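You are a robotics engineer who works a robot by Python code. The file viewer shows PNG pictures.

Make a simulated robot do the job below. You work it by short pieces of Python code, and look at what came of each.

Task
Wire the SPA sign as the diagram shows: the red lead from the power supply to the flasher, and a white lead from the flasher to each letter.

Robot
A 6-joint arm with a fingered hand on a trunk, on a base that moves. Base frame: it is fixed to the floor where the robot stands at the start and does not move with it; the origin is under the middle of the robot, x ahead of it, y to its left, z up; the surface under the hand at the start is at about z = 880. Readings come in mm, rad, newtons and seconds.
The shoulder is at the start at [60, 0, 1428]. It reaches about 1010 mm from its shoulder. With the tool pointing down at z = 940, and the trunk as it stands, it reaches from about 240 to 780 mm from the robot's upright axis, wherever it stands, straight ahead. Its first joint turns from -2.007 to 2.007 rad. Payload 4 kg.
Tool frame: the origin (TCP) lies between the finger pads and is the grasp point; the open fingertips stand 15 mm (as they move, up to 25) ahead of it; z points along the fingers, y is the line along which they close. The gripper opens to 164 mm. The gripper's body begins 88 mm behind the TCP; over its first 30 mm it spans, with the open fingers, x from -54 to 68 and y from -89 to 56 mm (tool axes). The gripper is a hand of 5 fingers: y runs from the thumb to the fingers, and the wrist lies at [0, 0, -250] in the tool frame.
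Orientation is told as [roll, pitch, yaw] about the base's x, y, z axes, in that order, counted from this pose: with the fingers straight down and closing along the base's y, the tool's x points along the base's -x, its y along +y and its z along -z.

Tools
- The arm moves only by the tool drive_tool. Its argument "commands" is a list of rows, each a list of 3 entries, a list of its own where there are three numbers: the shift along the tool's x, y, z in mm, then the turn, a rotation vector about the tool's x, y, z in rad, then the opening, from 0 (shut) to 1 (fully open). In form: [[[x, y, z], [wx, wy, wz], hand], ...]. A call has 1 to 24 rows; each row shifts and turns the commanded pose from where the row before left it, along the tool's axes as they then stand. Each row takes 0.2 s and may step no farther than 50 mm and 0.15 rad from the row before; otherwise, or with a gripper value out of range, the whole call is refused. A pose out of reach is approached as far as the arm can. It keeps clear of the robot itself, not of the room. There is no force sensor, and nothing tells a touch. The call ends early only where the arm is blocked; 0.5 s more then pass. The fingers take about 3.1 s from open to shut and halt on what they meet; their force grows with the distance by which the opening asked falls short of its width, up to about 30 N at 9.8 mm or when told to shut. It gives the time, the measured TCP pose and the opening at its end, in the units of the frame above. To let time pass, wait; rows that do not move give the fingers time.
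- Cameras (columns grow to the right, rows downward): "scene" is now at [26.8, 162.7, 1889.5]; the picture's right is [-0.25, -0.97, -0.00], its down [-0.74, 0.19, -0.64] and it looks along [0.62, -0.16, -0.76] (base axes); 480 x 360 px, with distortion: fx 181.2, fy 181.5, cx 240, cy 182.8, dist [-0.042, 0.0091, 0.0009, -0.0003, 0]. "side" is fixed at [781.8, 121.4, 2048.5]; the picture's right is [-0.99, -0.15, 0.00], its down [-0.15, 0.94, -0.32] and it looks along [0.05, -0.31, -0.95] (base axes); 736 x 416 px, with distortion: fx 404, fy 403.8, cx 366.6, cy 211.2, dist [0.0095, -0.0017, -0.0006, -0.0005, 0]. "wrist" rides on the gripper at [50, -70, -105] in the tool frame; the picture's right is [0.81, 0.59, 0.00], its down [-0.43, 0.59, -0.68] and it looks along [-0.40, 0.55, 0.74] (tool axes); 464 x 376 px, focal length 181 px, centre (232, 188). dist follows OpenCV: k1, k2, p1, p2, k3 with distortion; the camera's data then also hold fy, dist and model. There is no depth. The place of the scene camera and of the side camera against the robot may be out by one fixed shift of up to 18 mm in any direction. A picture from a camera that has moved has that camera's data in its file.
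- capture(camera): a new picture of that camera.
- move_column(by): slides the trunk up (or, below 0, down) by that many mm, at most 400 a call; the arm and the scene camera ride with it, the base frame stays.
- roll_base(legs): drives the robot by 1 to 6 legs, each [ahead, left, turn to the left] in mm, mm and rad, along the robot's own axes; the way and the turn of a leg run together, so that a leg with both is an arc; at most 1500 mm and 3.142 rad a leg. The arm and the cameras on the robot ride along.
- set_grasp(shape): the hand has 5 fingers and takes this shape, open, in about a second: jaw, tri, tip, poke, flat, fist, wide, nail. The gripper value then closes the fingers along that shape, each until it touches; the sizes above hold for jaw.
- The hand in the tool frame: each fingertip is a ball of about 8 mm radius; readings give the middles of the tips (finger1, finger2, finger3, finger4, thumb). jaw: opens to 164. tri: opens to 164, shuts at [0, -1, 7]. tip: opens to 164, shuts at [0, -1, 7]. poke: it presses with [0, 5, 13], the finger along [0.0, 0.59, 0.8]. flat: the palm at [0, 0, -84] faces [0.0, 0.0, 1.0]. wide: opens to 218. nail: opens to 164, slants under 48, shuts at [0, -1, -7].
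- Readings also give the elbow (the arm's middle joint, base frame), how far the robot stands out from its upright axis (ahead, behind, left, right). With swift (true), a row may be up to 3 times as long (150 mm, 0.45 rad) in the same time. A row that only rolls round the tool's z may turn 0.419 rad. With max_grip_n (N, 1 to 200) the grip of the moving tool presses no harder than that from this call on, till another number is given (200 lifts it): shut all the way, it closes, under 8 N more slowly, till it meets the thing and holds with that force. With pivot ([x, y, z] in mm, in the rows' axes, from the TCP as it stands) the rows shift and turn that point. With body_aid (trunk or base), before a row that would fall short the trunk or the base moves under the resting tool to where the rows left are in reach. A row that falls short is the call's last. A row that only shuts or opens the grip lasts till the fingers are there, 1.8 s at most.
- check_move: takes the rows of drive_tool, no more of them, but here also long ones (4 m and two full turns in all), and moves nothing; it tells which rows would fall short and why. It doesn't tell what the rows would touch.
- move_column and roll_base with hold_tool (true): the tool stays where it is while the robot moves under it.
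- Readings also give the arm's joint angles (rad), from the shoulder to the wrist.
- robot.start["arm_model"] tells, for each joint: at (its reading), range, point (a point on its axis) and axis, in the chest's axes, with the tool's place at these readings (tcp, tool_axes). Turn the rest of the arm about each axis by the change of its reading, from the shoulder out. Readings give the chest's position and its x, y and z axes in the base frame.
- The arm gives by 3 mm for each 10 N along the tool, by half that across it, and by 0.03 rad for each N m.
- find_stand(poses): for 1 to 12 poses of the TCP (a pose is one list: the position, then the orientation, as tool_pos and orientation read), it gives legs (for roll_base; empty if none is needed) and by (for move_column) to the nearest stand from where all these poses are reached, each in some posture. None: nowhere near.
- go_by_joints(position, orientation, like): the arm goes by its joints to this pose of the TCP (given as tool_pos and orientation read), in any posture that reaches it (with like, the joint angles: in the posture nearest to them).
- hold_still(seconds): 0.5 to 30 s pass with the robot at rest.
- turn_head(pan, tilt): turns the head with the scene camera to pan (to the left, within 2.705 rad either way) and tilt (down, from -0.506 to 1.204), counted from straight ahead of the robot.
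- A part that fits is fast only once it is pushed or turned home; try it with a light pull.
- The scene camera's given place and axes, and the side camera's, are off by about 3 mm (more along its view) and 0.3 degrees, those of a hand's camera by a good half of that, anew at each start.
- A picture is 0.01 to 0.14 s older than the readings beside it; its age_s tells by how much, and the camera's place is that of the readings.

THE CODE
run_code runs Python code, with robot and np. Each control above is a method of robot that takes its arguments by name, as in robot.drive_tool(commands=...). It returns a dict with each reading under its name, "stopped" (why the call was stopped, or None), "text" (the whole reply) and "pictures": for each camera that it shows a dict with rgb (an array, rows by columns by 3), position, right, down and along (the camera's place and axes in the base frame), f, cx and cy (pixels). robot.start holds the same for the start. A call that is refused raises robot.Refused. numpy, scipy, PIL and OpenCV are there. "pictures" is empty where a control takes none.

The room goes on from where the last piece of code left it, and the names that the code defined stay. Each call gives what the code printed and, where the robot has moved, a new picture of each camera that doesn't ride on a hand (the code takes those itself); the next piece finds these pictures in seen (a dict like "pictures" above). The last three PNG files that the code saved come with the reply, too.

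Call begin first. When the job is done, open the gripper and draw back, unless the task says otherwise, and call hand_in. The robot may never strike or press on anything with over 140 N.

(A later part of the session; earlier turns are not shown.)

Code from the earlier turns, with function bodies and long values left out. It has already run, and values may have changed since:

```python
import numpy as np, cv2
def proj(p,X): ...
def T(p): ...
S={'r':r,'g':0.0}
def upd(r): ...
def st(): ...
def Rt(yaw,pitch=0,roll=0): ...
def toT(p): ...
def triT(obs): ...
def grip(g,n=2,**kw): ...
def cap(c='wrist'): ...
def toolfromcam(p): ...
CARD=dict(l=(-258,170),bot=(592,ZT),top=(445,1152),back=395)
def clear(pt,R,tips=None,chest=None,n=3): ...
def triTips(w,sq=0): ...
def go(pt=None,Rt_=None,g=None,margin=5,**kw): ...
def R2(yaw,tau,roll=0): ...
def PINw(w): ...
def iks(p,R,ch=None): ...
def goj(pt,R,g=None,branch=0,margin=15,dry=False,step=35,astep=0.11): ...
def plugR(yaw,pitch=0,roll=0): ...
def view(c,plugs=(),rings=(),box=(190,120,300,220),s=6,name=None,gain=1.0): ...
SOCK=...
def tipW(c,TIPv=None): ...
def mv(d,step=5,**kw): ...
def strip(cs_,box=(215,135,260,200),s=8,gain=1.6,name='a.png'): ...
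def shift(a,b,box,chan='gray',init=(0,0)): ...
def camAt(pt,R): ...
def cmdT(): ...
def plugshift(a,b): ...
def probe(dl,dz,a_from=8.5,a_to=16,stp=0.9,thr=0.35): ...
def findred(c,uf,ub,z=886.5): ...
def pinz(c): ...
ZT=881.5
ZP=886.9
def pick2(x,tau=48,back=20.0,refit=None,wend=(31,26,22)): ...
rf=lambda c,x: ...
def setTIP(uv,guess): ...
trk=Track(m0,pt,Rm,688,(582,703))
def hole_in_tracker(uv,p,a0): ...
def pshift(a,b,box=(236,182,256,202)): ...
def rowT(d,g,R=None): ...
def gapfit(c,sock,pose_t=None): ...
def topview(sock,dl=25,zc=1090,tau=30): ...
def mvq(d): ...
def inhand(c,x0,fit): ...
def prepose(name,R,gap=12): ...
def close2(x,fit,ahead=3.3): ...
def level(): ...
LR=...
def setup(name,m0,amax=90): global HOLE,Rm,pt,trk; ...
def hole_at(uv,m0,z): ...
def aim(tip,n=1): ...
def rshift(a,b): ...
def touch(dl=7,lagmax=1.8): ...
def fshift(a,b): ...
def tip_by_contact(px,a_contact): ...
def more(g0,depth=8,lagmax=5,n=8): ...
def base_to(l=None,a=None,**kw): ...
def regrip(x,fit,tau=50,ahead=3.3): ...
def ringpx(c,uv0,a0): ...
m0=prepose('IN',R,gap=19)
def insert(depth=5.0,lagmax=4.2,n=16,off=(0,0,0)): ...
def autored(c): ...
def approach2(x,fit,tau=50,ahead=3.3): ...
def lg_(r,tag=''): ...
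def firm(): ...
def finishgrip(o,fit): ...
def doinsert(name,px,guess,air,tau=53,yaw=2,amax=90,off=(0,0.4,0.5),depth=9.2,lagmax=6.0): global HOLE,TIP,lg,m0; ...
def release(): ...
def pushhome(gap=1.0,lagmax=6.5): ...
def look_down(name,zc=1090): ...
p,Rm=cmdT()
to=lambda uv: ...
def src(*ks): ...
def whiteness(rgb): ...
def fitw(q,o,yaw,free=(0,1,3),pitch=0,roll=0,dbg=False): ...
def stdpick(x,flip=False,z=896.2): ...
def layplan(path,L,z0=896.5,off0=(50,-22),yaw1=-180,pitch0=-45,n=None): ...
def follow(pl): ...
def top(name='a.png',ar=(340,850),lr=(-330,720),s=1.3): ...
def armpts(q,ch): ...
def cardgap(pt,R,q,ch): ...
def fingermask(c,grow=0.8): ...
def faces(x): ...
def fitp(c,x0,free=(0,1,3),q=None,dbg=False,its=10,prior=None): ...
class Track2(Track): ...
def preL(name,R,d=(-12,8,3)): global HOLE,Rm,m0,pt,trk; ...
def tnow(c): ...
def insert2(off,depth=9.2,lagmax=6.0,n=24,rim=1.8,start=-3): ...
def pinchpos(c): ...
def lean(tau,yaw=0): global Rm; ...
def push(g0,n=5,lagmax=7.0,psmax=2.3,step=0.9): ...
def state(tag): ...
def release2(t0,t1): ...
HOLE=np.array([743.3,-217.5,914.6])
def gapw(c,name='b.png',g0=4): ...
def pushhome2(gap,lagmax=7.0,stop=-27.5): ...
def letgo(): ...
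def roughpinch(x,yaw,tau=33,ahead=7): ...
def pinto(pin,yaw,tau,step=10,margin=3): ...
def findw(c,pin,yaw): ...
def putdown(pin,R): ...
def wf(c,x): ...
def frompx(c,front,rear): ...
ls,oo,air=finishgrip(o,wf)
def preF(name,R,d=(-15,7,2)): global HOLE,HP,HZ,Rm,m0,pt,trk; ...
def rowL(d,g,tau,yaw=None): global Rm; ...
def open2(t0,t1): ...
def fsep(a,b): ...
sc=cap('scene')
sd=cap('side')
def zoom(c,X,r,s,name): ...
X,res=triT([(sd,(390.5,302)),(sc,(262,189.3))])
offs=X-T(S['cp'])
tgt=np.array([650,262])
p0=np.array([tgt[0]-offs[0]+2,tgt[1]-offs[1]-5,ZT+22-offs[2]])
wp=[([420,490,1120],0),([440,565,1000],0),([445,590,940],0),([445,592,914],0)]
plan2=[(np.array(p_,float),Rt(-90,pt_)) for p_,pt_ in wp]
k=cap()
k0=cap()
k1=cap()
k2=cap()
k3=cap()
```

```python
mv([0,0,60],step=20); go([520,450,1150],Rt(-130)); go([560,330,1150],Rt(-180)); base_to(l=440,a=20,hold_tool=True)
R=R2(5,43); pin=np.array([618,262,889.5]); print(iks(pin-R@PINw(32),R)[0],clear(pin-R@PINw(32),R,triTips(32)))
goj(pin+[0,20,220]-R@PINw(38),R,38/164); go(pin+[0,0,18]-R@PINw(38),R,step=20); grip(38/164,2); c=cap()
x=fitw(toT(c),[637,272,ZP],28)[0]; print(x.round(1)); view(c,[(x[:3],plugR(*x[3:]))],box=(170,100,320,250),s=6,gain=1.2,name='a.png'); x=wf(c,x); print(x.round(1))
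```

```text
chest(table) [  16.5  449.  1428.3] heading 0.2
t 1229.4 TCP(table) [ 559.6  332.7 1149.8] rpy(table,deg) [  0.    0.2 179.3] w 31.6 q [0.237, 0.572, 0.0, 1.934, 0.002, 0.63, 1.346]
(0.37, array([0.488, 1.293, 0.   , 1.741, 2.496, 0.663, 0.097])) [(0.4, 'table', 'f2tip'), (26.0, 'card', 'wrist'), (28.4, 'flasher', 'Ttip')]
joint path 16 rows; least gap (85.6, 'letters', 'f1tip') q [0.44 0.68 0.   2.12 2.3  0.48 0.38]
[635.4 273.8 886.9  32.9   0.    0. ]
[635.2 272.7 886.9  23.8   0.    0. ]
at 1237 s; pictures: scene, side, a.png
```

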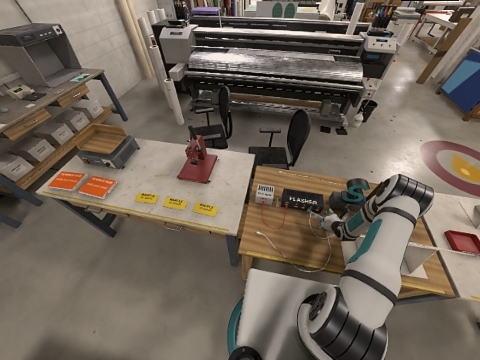

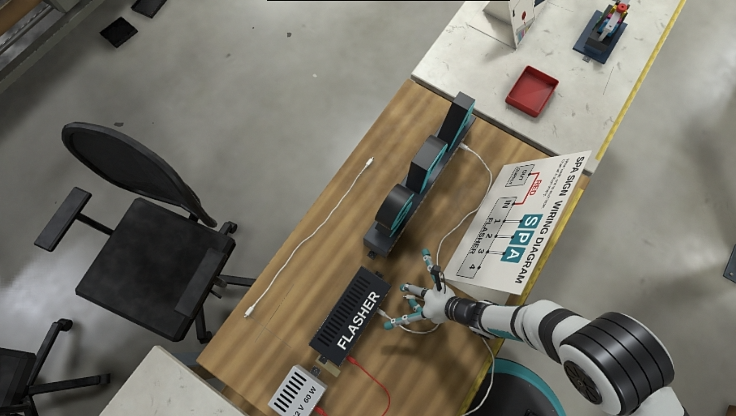

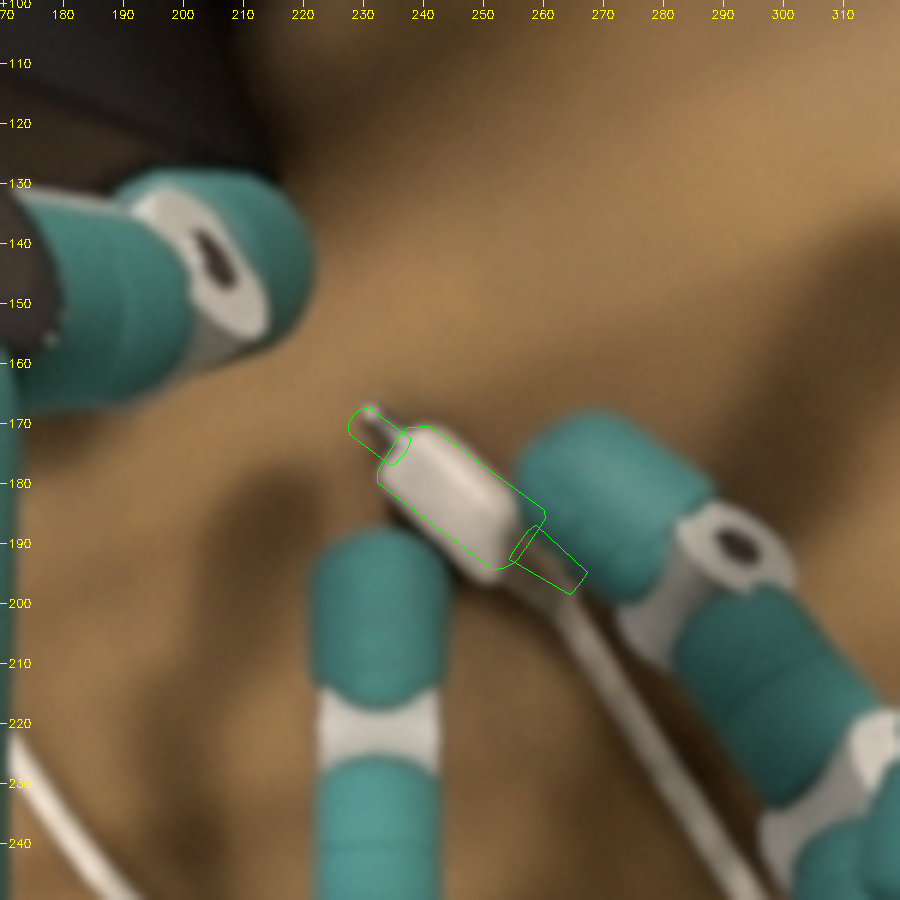

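```python
R=R2(8,43); pin=x[:3]-plugR(x[3])[:,0]*21; pin[2]=889.5; print(clear(pin-R@PINw(32),R,triTips(32)))
go(pin+[0,0,1]-R@PINw(38),R,margin=None,chk=False,step=8); c=cap(); x=wf(c,x)
go(pin-R@PINw(34),R,34/164,margin=None,chk=False,max_grip_n=10); grip(34/164,3); c=cap(); x=wf(c,x); tp,tR=toolfromcam(c)
e=(x[:3]-plugR(x[3])[:,0]*21)-T(tp+tR@PINw(34)); e[2]=0; print(x.round(1),e.round(1)); pin=pin+e; pin[2]=888.6; ks=[c]
for w in (32,27,22):
    go(pin-R@PINw(w),R,w/164,margin=None,chk=False); grip(w/164,3); ks.append(cap())
k_tab=ks[-1]; x0=x.copy(); x0[:3]=pin+plugR(9)[:,0]*21; x0[3]=9; o=inhand(k_tab,x0,wf); print(o['x'].round(1),k_tab['tips'].tolist())
strip(ks,box=(210,135,275,210),s=6,gain=1.2,name='b.png'); view(k_tab,[(o['x'][:3],plugR(*o['x'][3:]))],box=(205,135,275,205),s=10,gain=1.2,name='a.png');
```

```text
[(0.4, 'table', 'f2tip'), (19.9, 'card', 'wrist'), (30.4, 'flasher', 'Ttip')]
[638.3 268.8 886.9  11.1   0.    0. ] [2.9 0.1 0. ]
tip [-1.  -6.3 30.5] rear [-0.4 19.1  6.4] pinch ahead of rear 3.8 tip px [227.1 151.3]
[641.9 268.5 886.9   9.    0.    0. ] [[113.3, -36.7, -11.0], [12.1, 14.7, 7.5], [-12.8, 15.0, 7.3], [-112.7, -36.4, -10.4], [-0.1, -18.9, 5.8]]
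at 1245 s; pictures: scene, side, b.png, a.png
```

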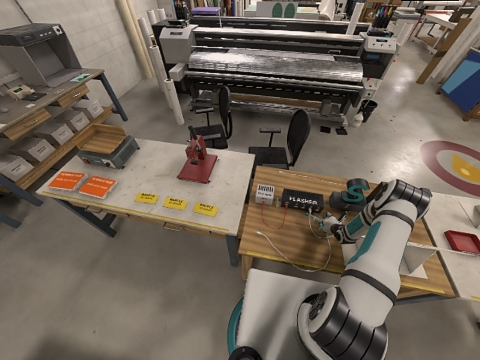

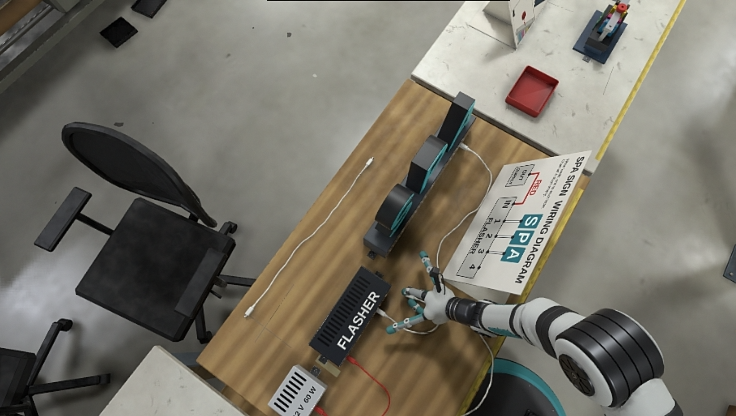

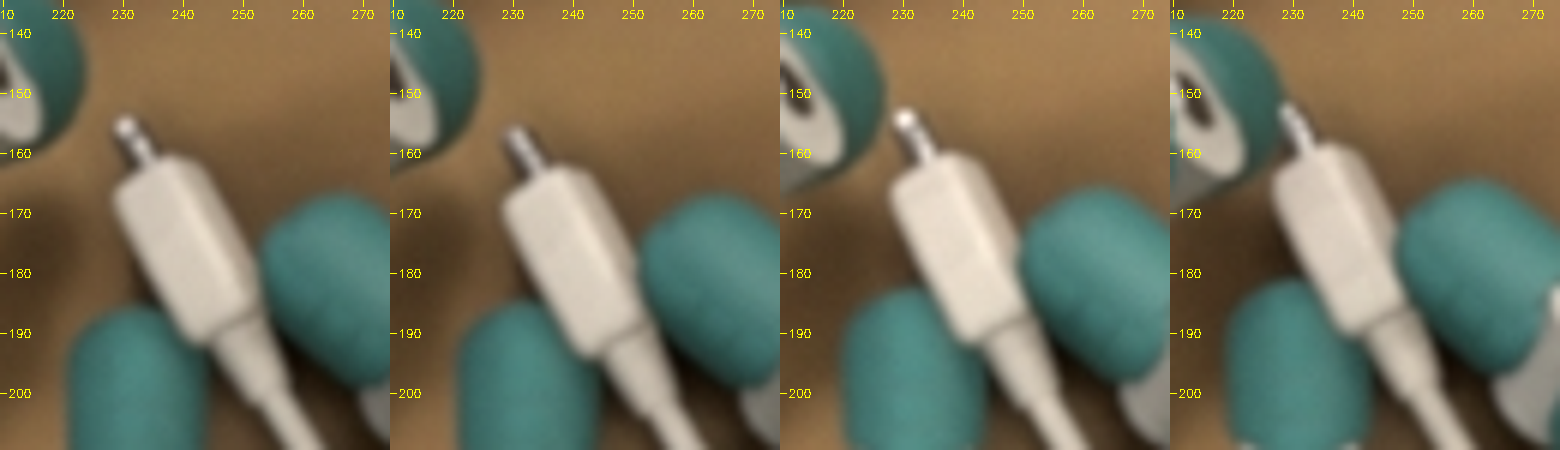

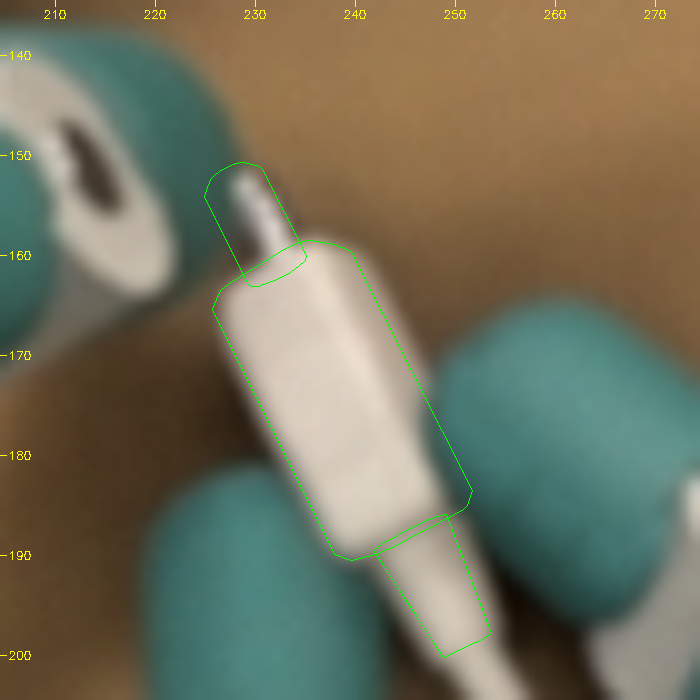

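```python
ls,oo,air=finishgrip(o,wf); print(air['tips'].tolist(), rshift(ls[3],air),shift(ls[3],air,(233,151,244,166)))
```

```text
16 t 1249.4 w 17.0 sep 23.2 pinch y 13.7 z 6.9 T -15.9 f1 113
  13 t 1258.2 w 16.3 sep 23.9 pinch y 7.2 z 4.5 T -6.5 f1 96
  end t 1260.2 w 16.3 sep 23.9 pinch y 7.2 z 4.5 T -6.5 f1 96
[623.7 264.4 899.5] [96.4, -32.3, 1.7]
[623.3 265.  896.6] [96.4, -32.3, 1.7]
[623.1 262.9 896.5] [96.4, -32.3, 1.7]
[623.1 264.6 894. ] [96.4, -32.3, 1.7]
Traceback (most recent call last):
  File "code169", line 1, in <module>
    ls,oo,air=finishgrip(o,wf); print(air['tips'].tolist(), rshift(ls[3],air),shift(ls[3],air,(233,151,244,166)))
              ~~~~~~~~~~^^^^^^
  File "code97", line 12, in finishgrip
    firm(); ls=level(); oo=inhand(ls[3],o['x'],fit); mv([0,0,12],step=6); upd(robot.hold_still(seconds=1)); air=cap()
                           ~~~~~~^^^^^^^^^^^^^^^^^^
  File "code72", line 3, in inhand
    xt=fit(c,x0); tp,tR=toolfromcam(c); Rp=plugR(*xt[3:]); o={}
  File "code153", line 3, in wf
    assert px[2]>0.72*px[0] and px[0]>70 and np.linalg.norm(x_[:2]-x[:2])<7,(x_,px,e)
           ^^^^^^^^^^^^^^^^^^^^^^^^^^^^^^^^^^^^^^^^^^^^^^^^^^^^^^^^^^^^^^^^
AssertionError: (array([643.5642158 , 269.78827853, 886.9       ,   8.61541077,   0.        ,   0.        ]), array([47., 71., 65.]), np.float64(0.5825168444060099))
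at 1262 s; pictures: scene, side
```

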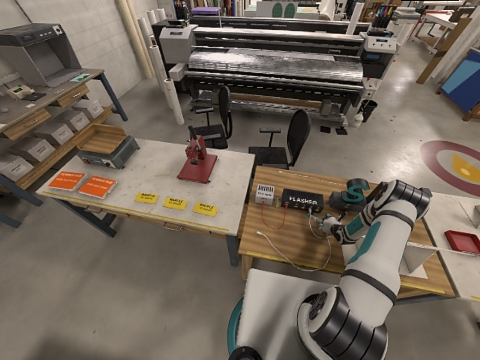

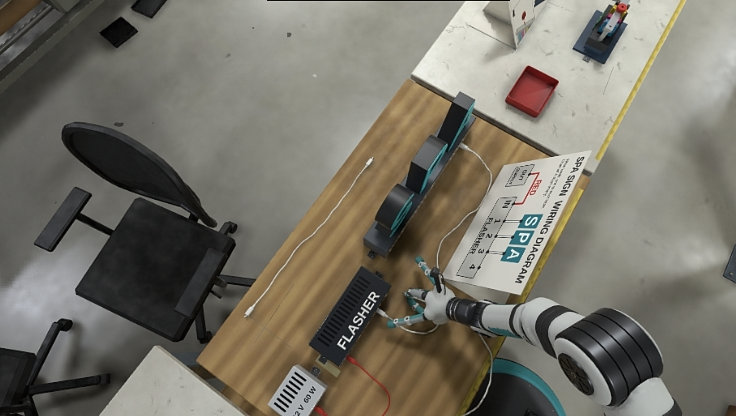

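```python
k0=cap(); p,R=cmdT(); f=k0['tips']; pin=p+R@((f[1]+f[2])/2); print(pin.round(1),f.tolist())
putdown([618,264],R); k1=cap(); strip([k0,k1],box=(190,120,300,230),s=6,gain=1.2)
```

```text
[623.7 264.6 893.2] [[96.4, -32.3, 1.7], [12.4, 7.5, 5.1], [-11.5, 6.8, 4.0], [-95.5, -31.1, 2.1], [0.0, -6.5, 1.3]]
relaxed sep 24.1
open sep 32.1
at 1271 s; pictures: scene, side, a.png
```

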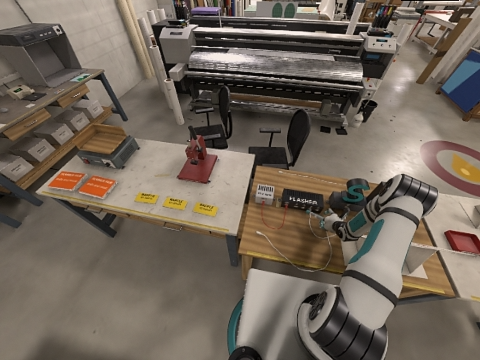

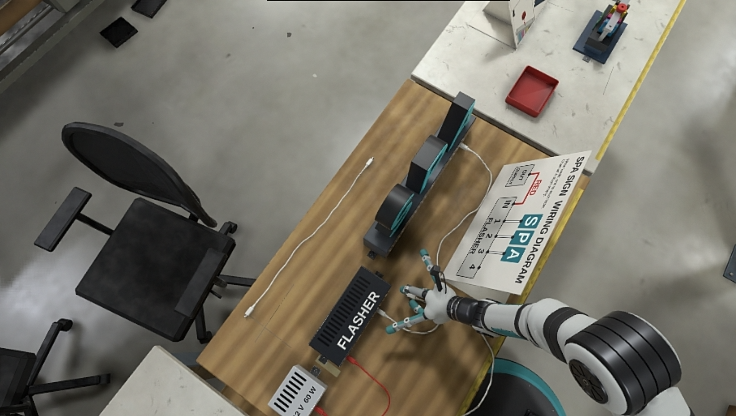

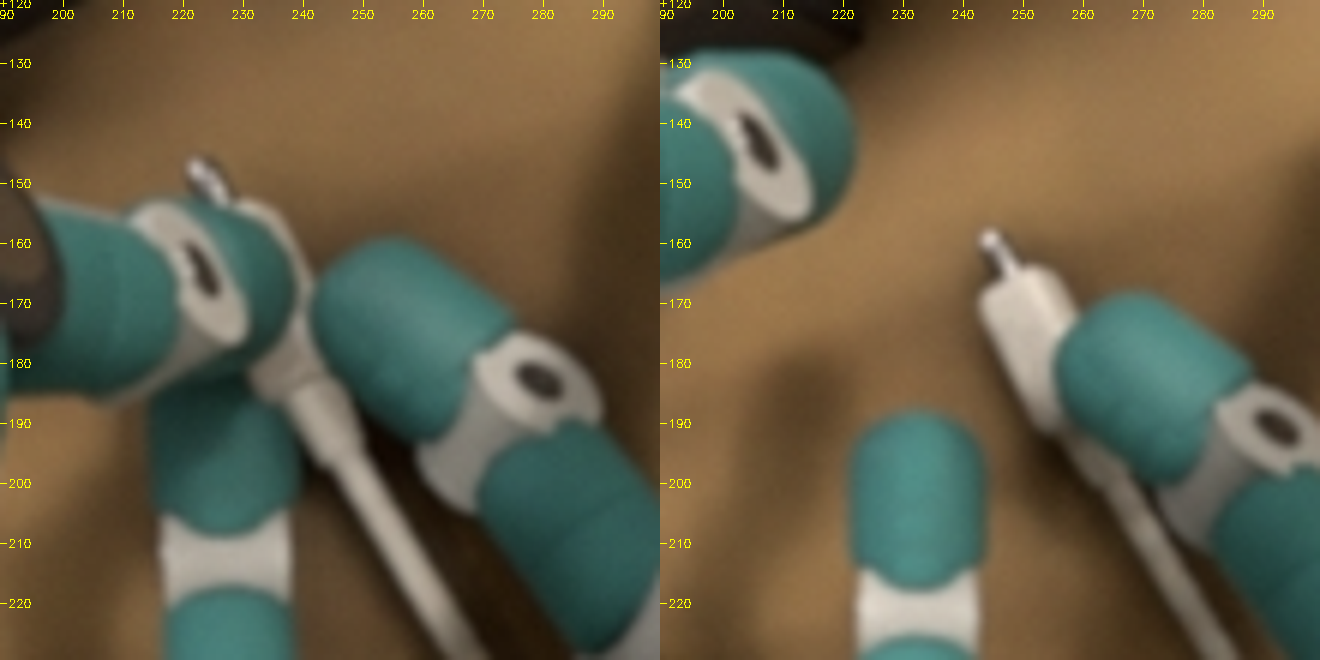

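```python
def firm():
    grip(19/164,3,max_grip_n=10); upd(robot.hold_still(seconds=1.0)); mv([0,0,6],step=8)
    for w in (16,13):
        grip(w/164,1,max_grip_n=10)
        for i in range(8):
            r=upd(robot.hold_still(seconds=1.0)); f=np.array(r['fingertips'])
            if i>=(4 if w==16 else 1) and f[0,0]>109.5 and f[3,0]<-109 and abs(r['gripper_width']-w)<1.2: break
        lg_(r,str(w))
    lg_(upd(robot.hold_still(seconds=2.0)),'end')
    assert S['r']['fingertips'][0][0]>108,'latched'
x=frompx(k1,(248.5,166.5),(257,187)); R=R2(x[3],43); pin=x[:3]-plugR(x[3])[:,0]*21.7; pin[2]=889; print(clear(pin-R@PINw(32),R,triTips(32)))
assert clear(pin-R@PINw(32),R,triTips(32))[1][0]>6
k_tab,o=approach2(x,wf,tau=43,ahead=3.3); print(np.round(o['x'],1),k_tab['tips'].tolist())
ls,oo,air=finishgrip(o,wf); print(air['tips'].tolist(), rshift(ls[3],air),shift(ls[3],air,(233,151,244,166)))
```

```text
plug [637.7 265.2 886.9   6.8   0.    0. ]
[(-0.1, 'table', 'f2tip'), (21.6, 'card', 'wrist'), (30.3, 'flasher', 'Ttip')]
corr [ 0.9 -0.1  0. ]
corr [0.1 0.1 0. ]
tip [-0.9 -6.4 31.3] rear [-0.2 19.1  7.3] pinch ahead of rear 3.0 tip px [227.2 150.6]
[639.5 266.2 886.9   8.1   0.    0. ] [[111.5, -36.5, -10.5], [12.7, 15.3, 7.1], [-11.7, 14.6, 7.4], [-112.8, -37.2, -10.0], [0.2, -17.9, 6.3]]
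  16 t 1288.6 w 16.3 sep 21.3 pinch y 13.2 z 7.0 T -16.1 f1 113
  13 t 1291.4 w 13.4 sep 23.6 pinch y 12.8 z 7.7 T -13.9 f1 112
  end t 1293.4 w 13.0 sep 22.1 pinch y 12.2 z 6.7 T -13.9 f1 113
[618.2 264.8 894.4] [113.0, -37.9, -11.2]
[618.3 265.6 892.1] [113.0, -37.9, -11.2]
[618.1 264.9 888.9] [113.0, -37.9, -11.2]
[620.  264.4 890. ] [113.0, -37.9, -11.2]
tip [  0.5 -10.3  30.2] rear [ 0.1 15.1  6.2] pinch ahead of rear 3.1 tip px [225.6 147.2]
[[113.0, -37.9, -11.2], [10.2, 12.3, 7.4], [-9.6, 12.4, 7.1], [-111.9, -36.3, -10.2], [-0.9, -13.9, 7.0]] [ 0.16 -0.03] [ 0.17 -0.14]
at 1298 s; pictures: scene, side, b.png
```

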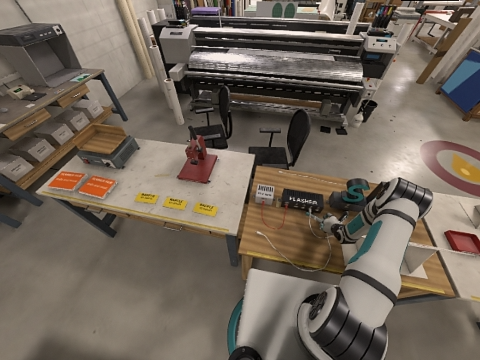

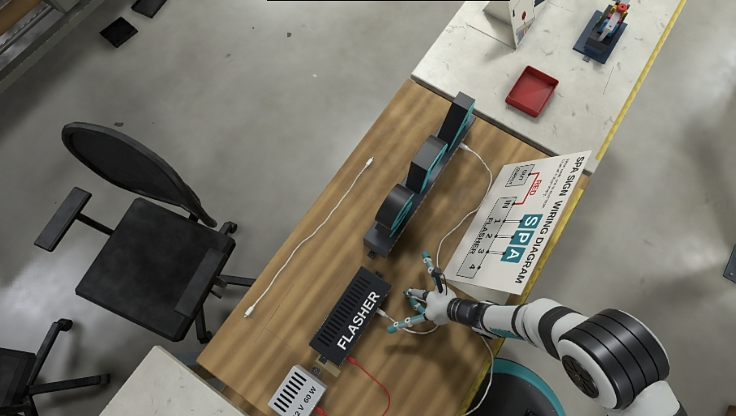

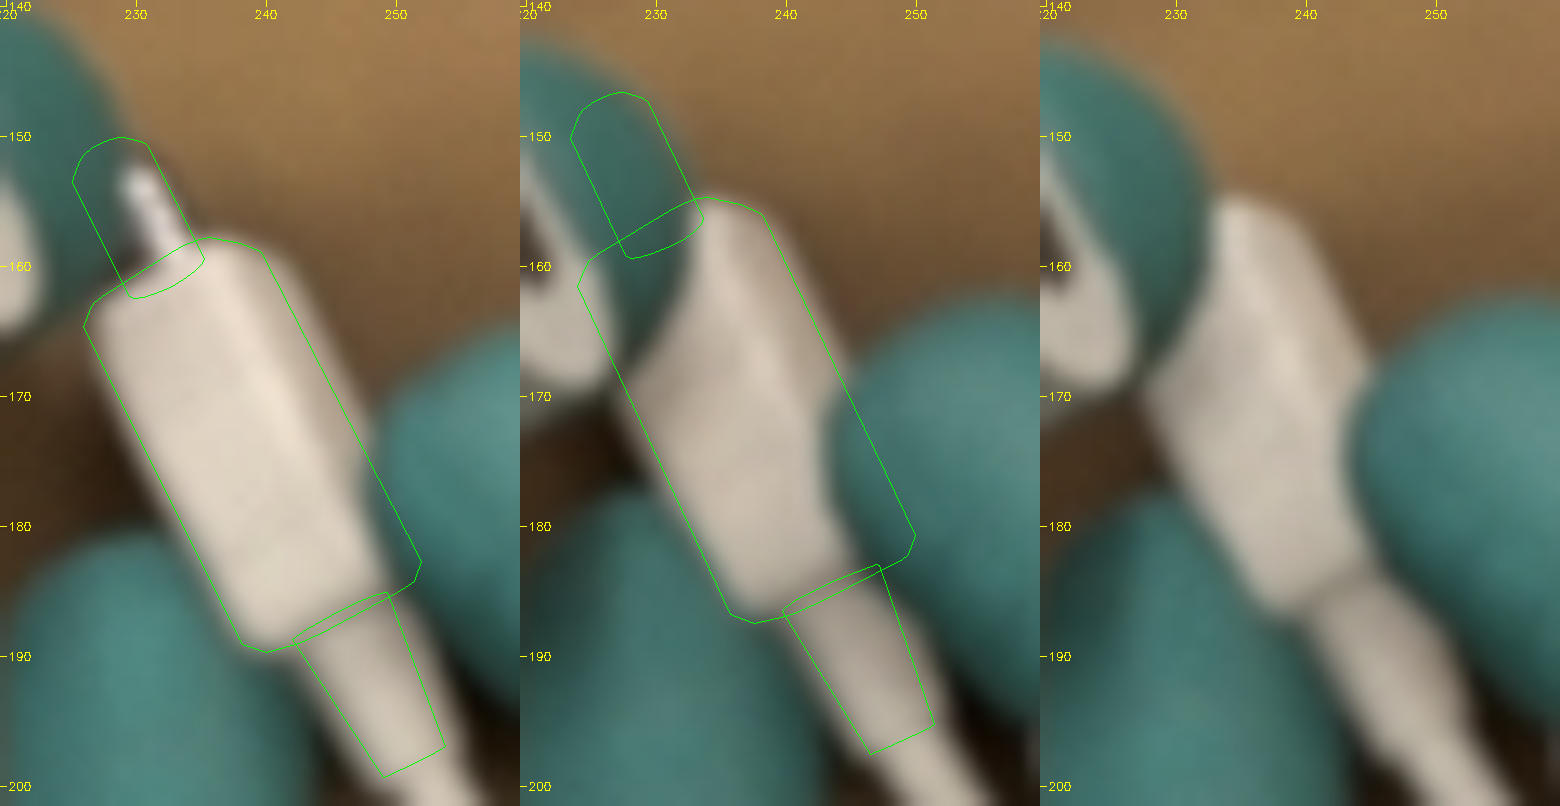

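```python
TIP=setTIP((225.9,147.1),np.array([0.6,-10.4,30.2])); print(TIP); R=R2(0.5,44.5)
go(np.array([648,266,940])-R2(5,44)@TIP,R2(5,44),step=10); go(np.array([660,255,978])-R@TIP,R,step=12)
base_to(l=400,a=45,hold_tool=True)
go(np.array([700,228,980])-R@TIP,R,step=12); go(np.array([726,228,980])-R@TIP,R,step=12); c=cap(); print(rshift(air,c),c['tips'][0])
base_to(l=250,a=45); c=cap(); print(rshift(air,c),c['tips'][0],tipW(c)); top(); zoom(cap('scene'),[520,400,885],65,7,'b.png');
```

```text
[  0.70162816 -10.28742599  30.18752486]
chest(table) [  44.5  398.1 1427.7] heading 0.3
t 1302.9 TCP(table) [631.1 256.1 993.2] rpy(table,deg) [-44.2   0.1  90.6] w 12.6 q [0.393, 1.037, 0.0, 2.058, 2.723, 0.731, 0.028]
[-1.09 -0.8 ] [113.  -37.9 -11.2]
chest(table) [  44.7  249.4 1426.9] heading 0.1
t 1307.3 TCP(table) [697.9  78.1 994.1] rpy(table,deg) [-44.7  -0.2  90.3] w 12.9 q [0.398, 1.079, 0.0, 1.85, 2.621, 0.592, 0.152]
[-1.24 -0.66] [113.  -37.9 -11.2] [726.5  77.2 980.4]
at 1307 s; pictures: scene, side, a.png, b.png
```

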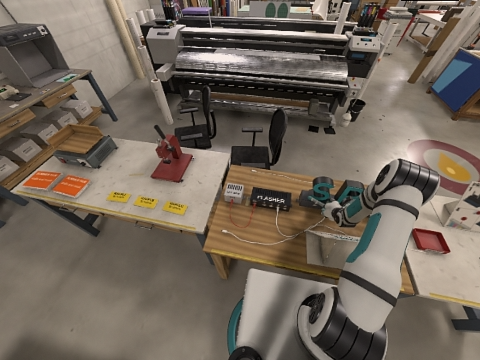

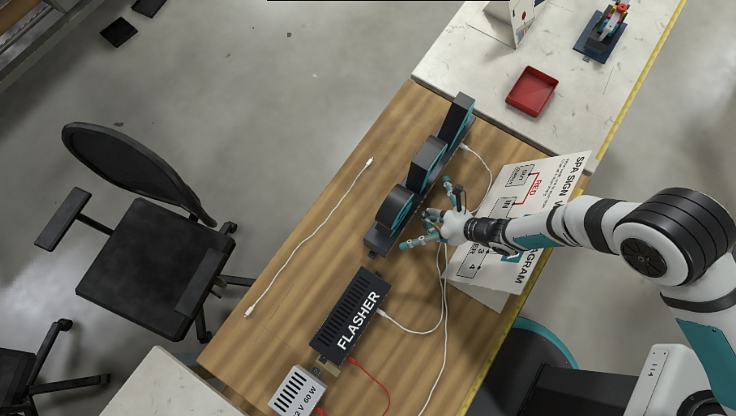

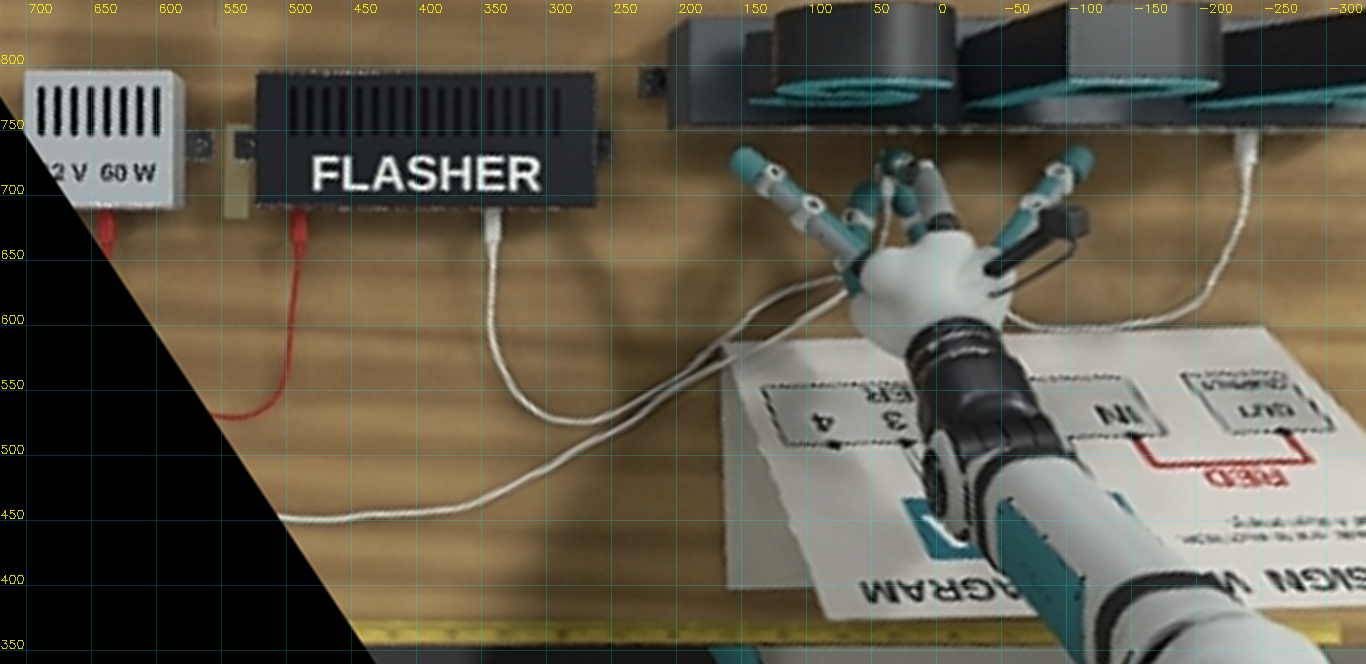

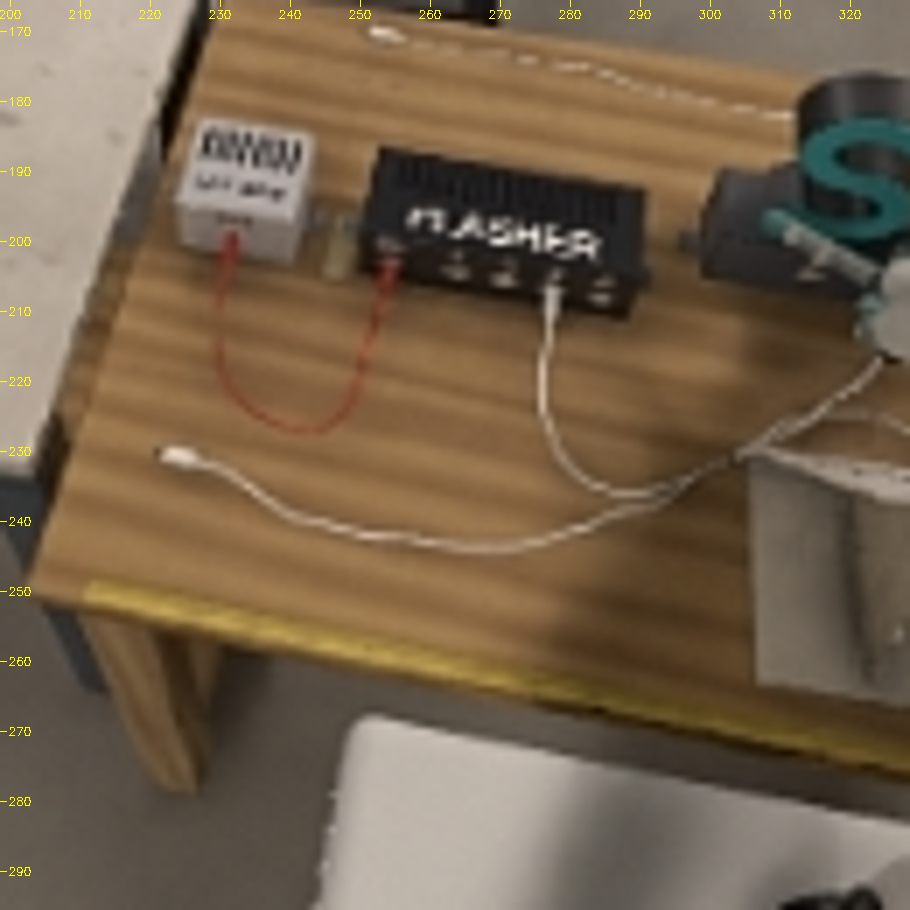

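```python
base_to(l=120,a=60)
p,_=cmdT(); go(np.array([727,-105,975])-R@TIP,R,step=8); go(np.array([729,-47,965])-R@TIP,R,step=10); upd(robot.hold_still(seconds=0.5)); c=cap(); print(rshift(air,c),shift(air,c,(233,151,244,166)),c['tips'][0],tipW(c)); st()
top('c.png')
CARD['bot']=(589,881.); CARD['top']=(442,1152)
preL('P',R,d=(-11,8,4))
```

```text
chest(table) [  61.3  120.2 1427.9] heading -0.1
t 1309.1 TCP(table) [713.1 -53.1 993.4] rpy(table,deg) [-44.7  -0.2  90.2] w 12.7 q [0.398, 1.079, 0.0, 1.85, 2.621, 0.592, 0.154]
[-1.02 -0.63] [-0.08 -0.96] [113.  -37.9 -11.2] [728.5 -47.1 966.3]
t 1313.1 TCP(table) [700.5 -46.2 980.7] rpy(table,deg) [-44.7   0.   90.6] w 13.1 q [0.396, 1.107, 0.0, 1.866, 2.644, 0.63, 0.117]
card gap [16.1 20.8 26.7]
ring px [231.3 130.6] [9.3 3.5] HOLE at z [743.8 -47.6 916.6] on plane [743.3 -48.  917.8] n 3376 3641 plug shift [-1.13 -0.68] [[113.0, -37.9, -11.2], [11.2, 9.7, 5.7], [-9.2, 10.0, 5.9], [-110.8, -36.5, -10.1], [0.2, -14.1, 6.1]]
at 1316 s; pictures: scene, side, c.png, a.png, b.png
```

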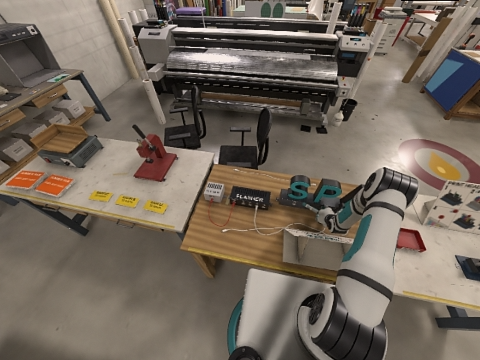

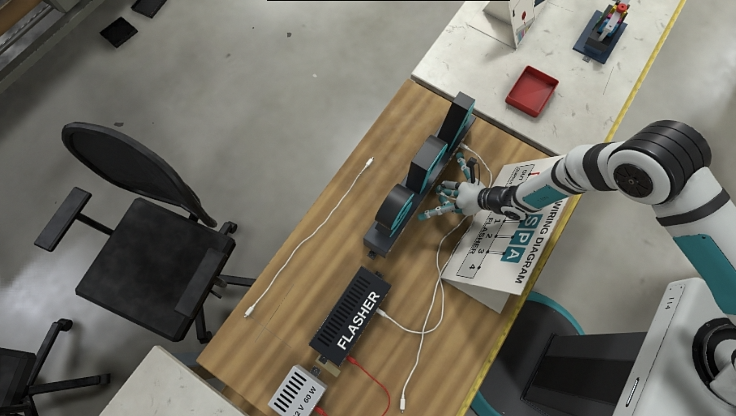

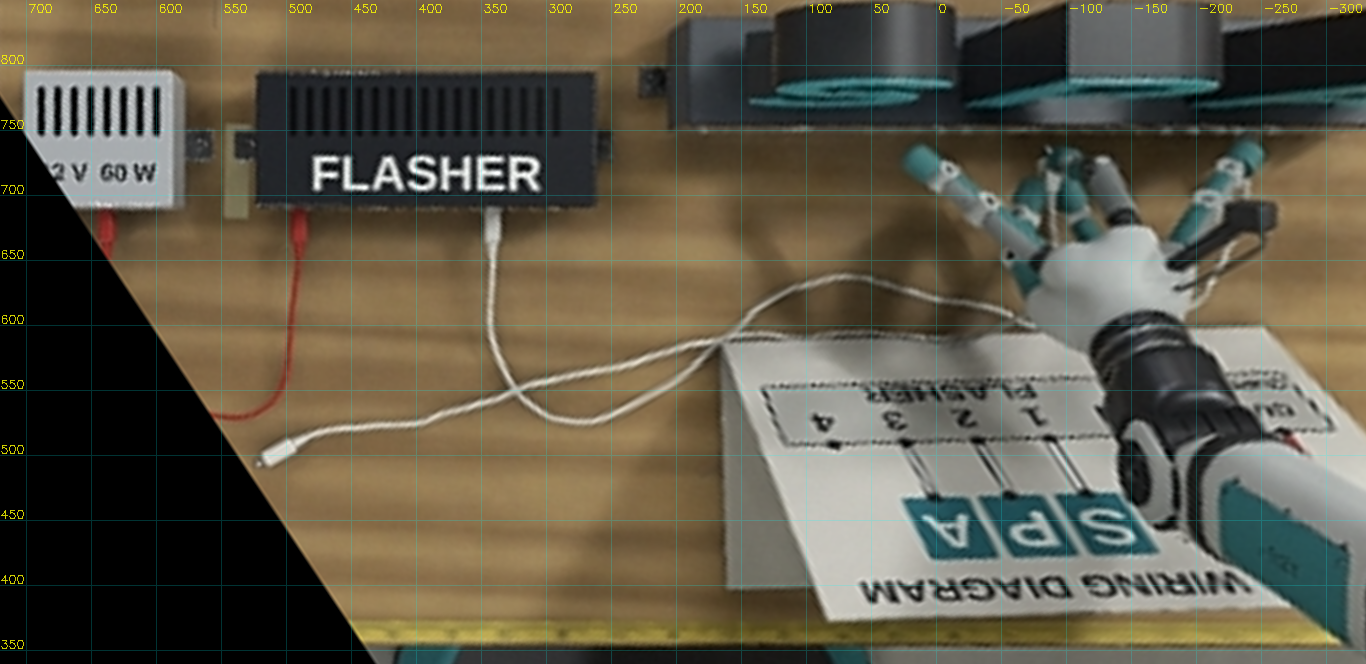

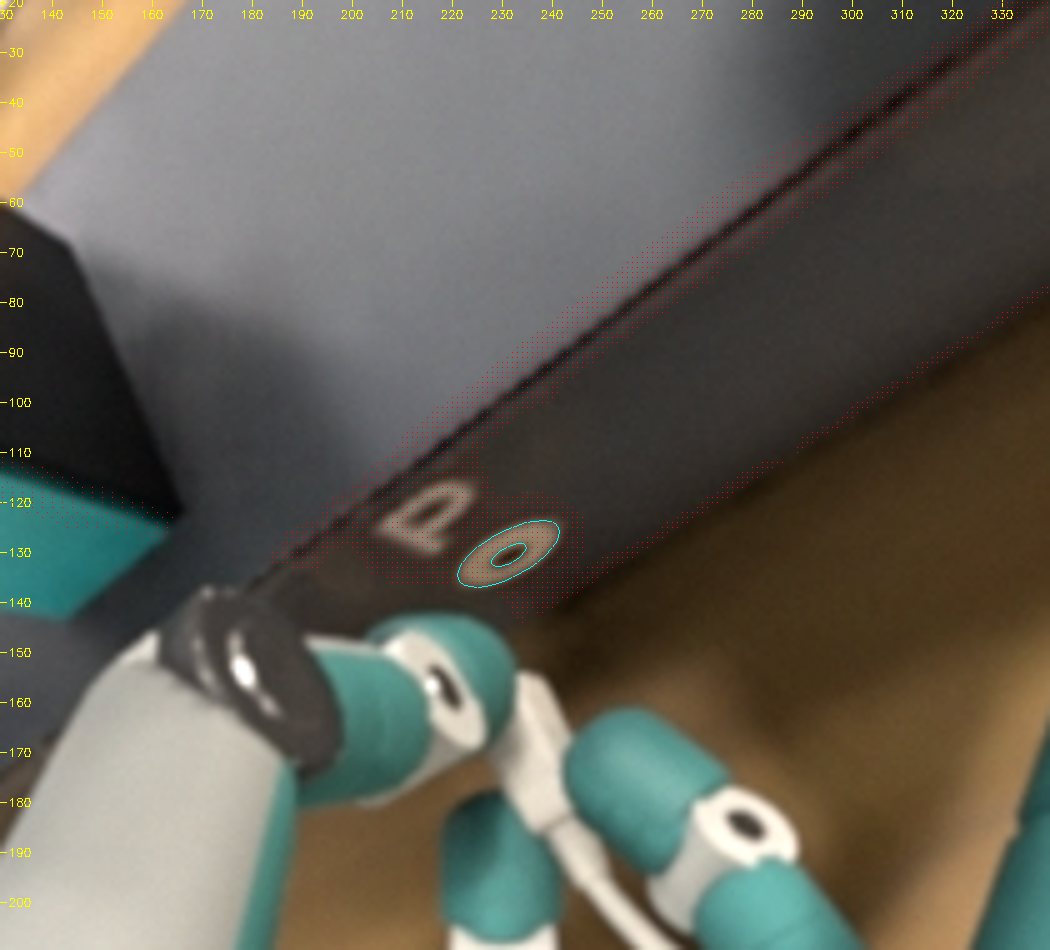

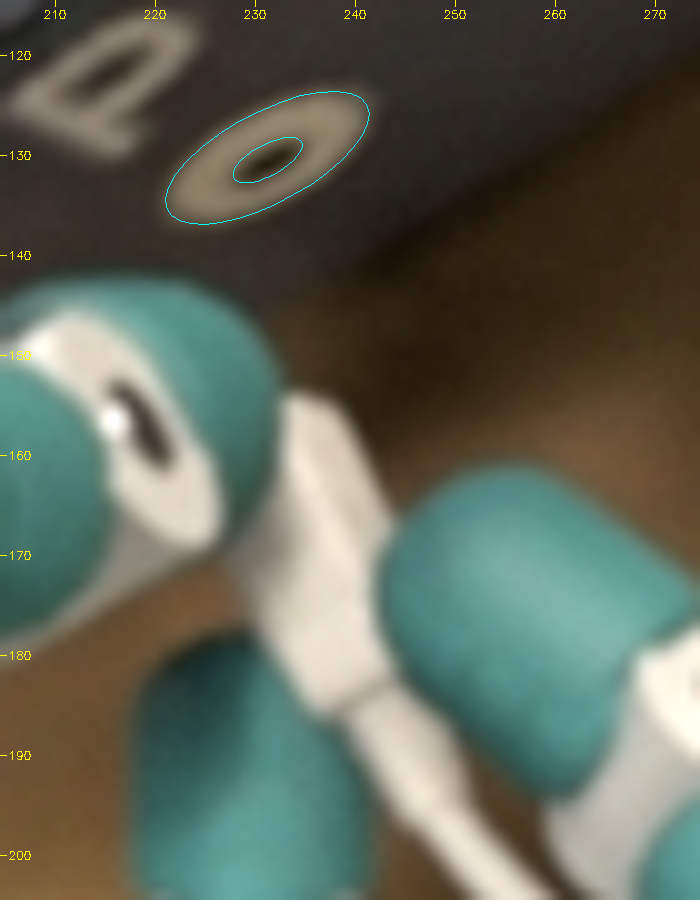

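```python
def retrack(name,amax=88):
    global trk
    pm=trk.pt; t2=Track2(m0,pm,Rm,SOCK[name][0],LR[name],amax=amax); q=camAt(pm,Rm); uv=np.round(proj(q,t2.X[:t2.n0])).astype(int)
    a=m0['rgb'].astype(float); tl=cv2.dilate(((a[...,1]-a[...,0])>25).astype('u1'),np.ones((9,9),'u1'))>0
    keep=np.r_[~tl[uv[:,1],uv[:,0]]&(uv[:,0]>135),np.ones(len(t2.X)-t2.n0,bool)]; t2.X=t2.X[keep]; t2.t=t2.t[keep]; trk=t2; print(len(trk.X))
retrack('P')
TIP=setTIP((225.6,146.3),np.array([0.6,-11.1,30.0])); print(TIP)
lg=insert2((0,0,-0.3),lagmax=5.0,depth=7.0)
strip([lg[0],lg[len(lg)//2]]+lg[-2:],box=(210,128,258,195),s=8,gain=1.4); print([ (tipW(c_)-HOLE).round(1).tolist() for c_ in lg[-3:]])
```

```text
4511
[  0.97849273 -11.06176185  30.12183729]
start [-4.17 -1.38  0.81]
[-2.63  0.57 -0.48] lag -0.2 [ 0.02 -0.01] 113.0 [-14.1   6.1]
[-2.81 -0.68  0.75] lag 1.0 [ 0.2 -0. ] 113.0 [-14.1   6.1]
[-1.27  0.07 -0.44] lag 0.4 [ 0.18 -0.02] 113.0 [-14.1   6.1]
[-0.43  0.17 -1.83] lag 0.6 [ 0.18 -0.01] 113.0 [-14.1   6.1]
[-0.47 -0.32 -0.35] lag 0.9 [ 0.18 -0.02] 113.0 [-14.1   6.1]
[ 0.84 -0.74 -0.03] lag 0.5 [0.32 0.09] 113.0 [-14.1   6.1]
[ 1.3  -0.96 -0.02] lag 1.1 [0.42 0.06] 113.0 [-14.1   6.1]
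[ 1.7  -1.21 -0.24] lag 1.7 [0.51 0.24] 113.0 [-14.1   6.1]
[ 2.61 -1.06 -0.4 ] lag 1.8 [0.52 0.27] 113.0 [-14.1   6.1]
[ 2.82 -0.56 -0.37] lag 2.6 [0.63 0.26] 113.0 [-14.1   6.1]
[ 3.76 -0.47 -0.51] lag 2.6 [0.76 0.35] 113.0 [-14.1   6.1]
[ 3.91 -1.05  0.14] lag 3.5 [0.94 0.57] 113.0 [-14.1   6.1]
[ 4.42 -0.56 -0.55] lag 4.0 [0.98 0.62] 113.0 [-14.1   6.1]
[ 5.17 -0.99 -0.88] lag 4.2 [1.08 0.81] 113.0 [-14.1   6.1]
[ 5.42 -0.55 -1.24] lag 5.0 [1.11 0.84] 113.0 [-14.1   6.1]
[ 5.61 -1.09 -0.87] lag 5.8 [1.12 0.9 ] 113.0 [-14.1   6.1]
[[6.1, 0.0, -1.8], [6.3, 0.2, -1.9], [6.4, 0.5, -1.8]]
at 1325 s; pictures: scene, side, a.png
```

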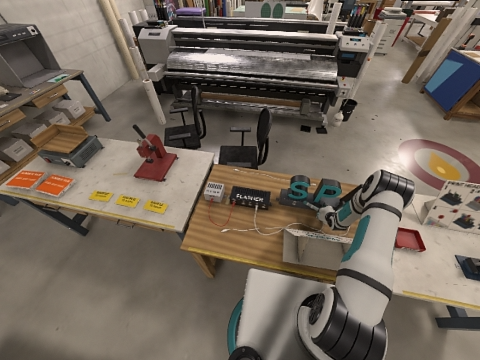

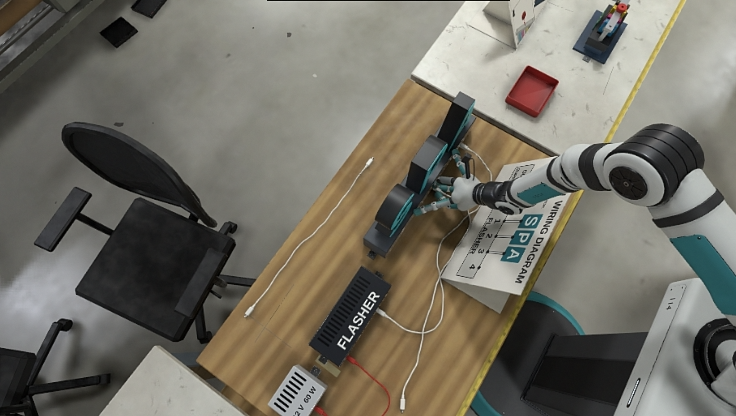

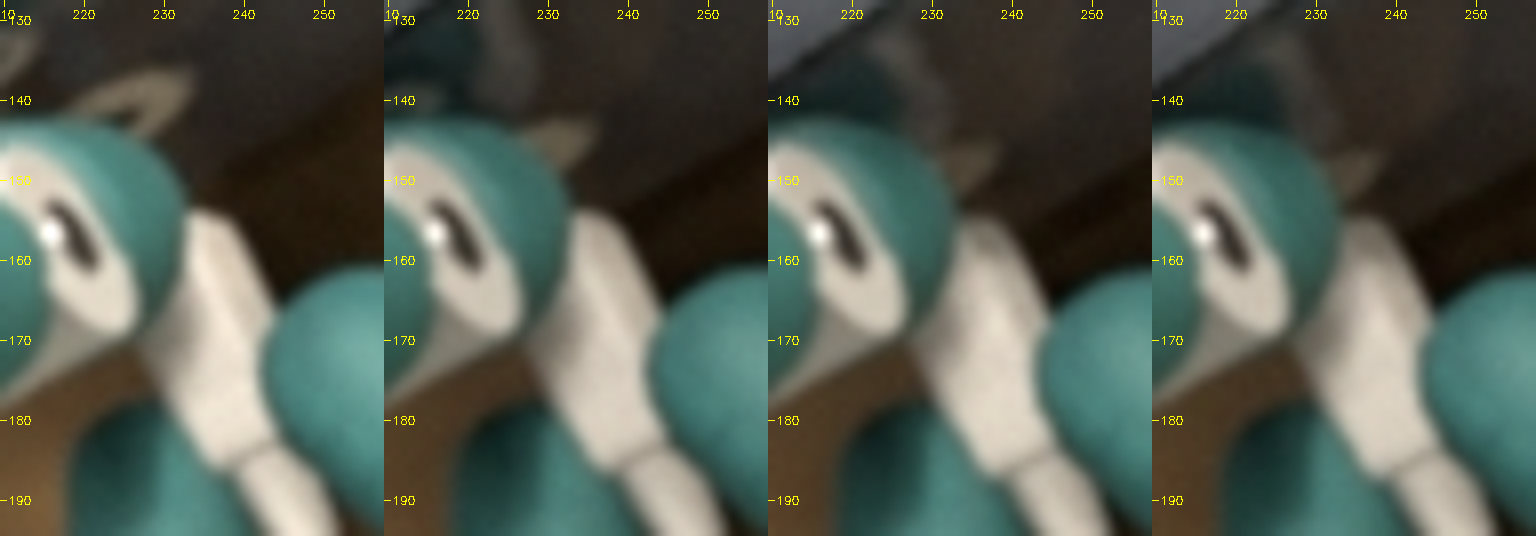

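```python
L3=push(lg[0],n=4,lagmax=7.3); strip([lg[-1]]+L3[-3:],box=(210,128,258,195),s=8,gain=1.4)
```

```text
[-26.67  -0.7    0.96] [6.5 1.2 0. ] [1.2 0.9] [1.1  1.44] 112.2 [-14.1   6.1]
[-26.16  -0.11  -0.14] [6.9 0.6 1.1] [1.1  0.91] [1.08 1.61] 113.4 [-14.1   6.1]
[-25.16  -0.55   1.42] [ 6.8  1.  -0.4] [0.94 0.68] [1.75 2.35] 113.0 [-13.5   6. ]
[-25.15  -0.43   1.08] [ 7.7  0.9 -0.1] [0.83 0.5 ] [1.66 2.37] 113.4 [-13.5   6. ]
at 1328 s; pictures: scene, side, a.png
```

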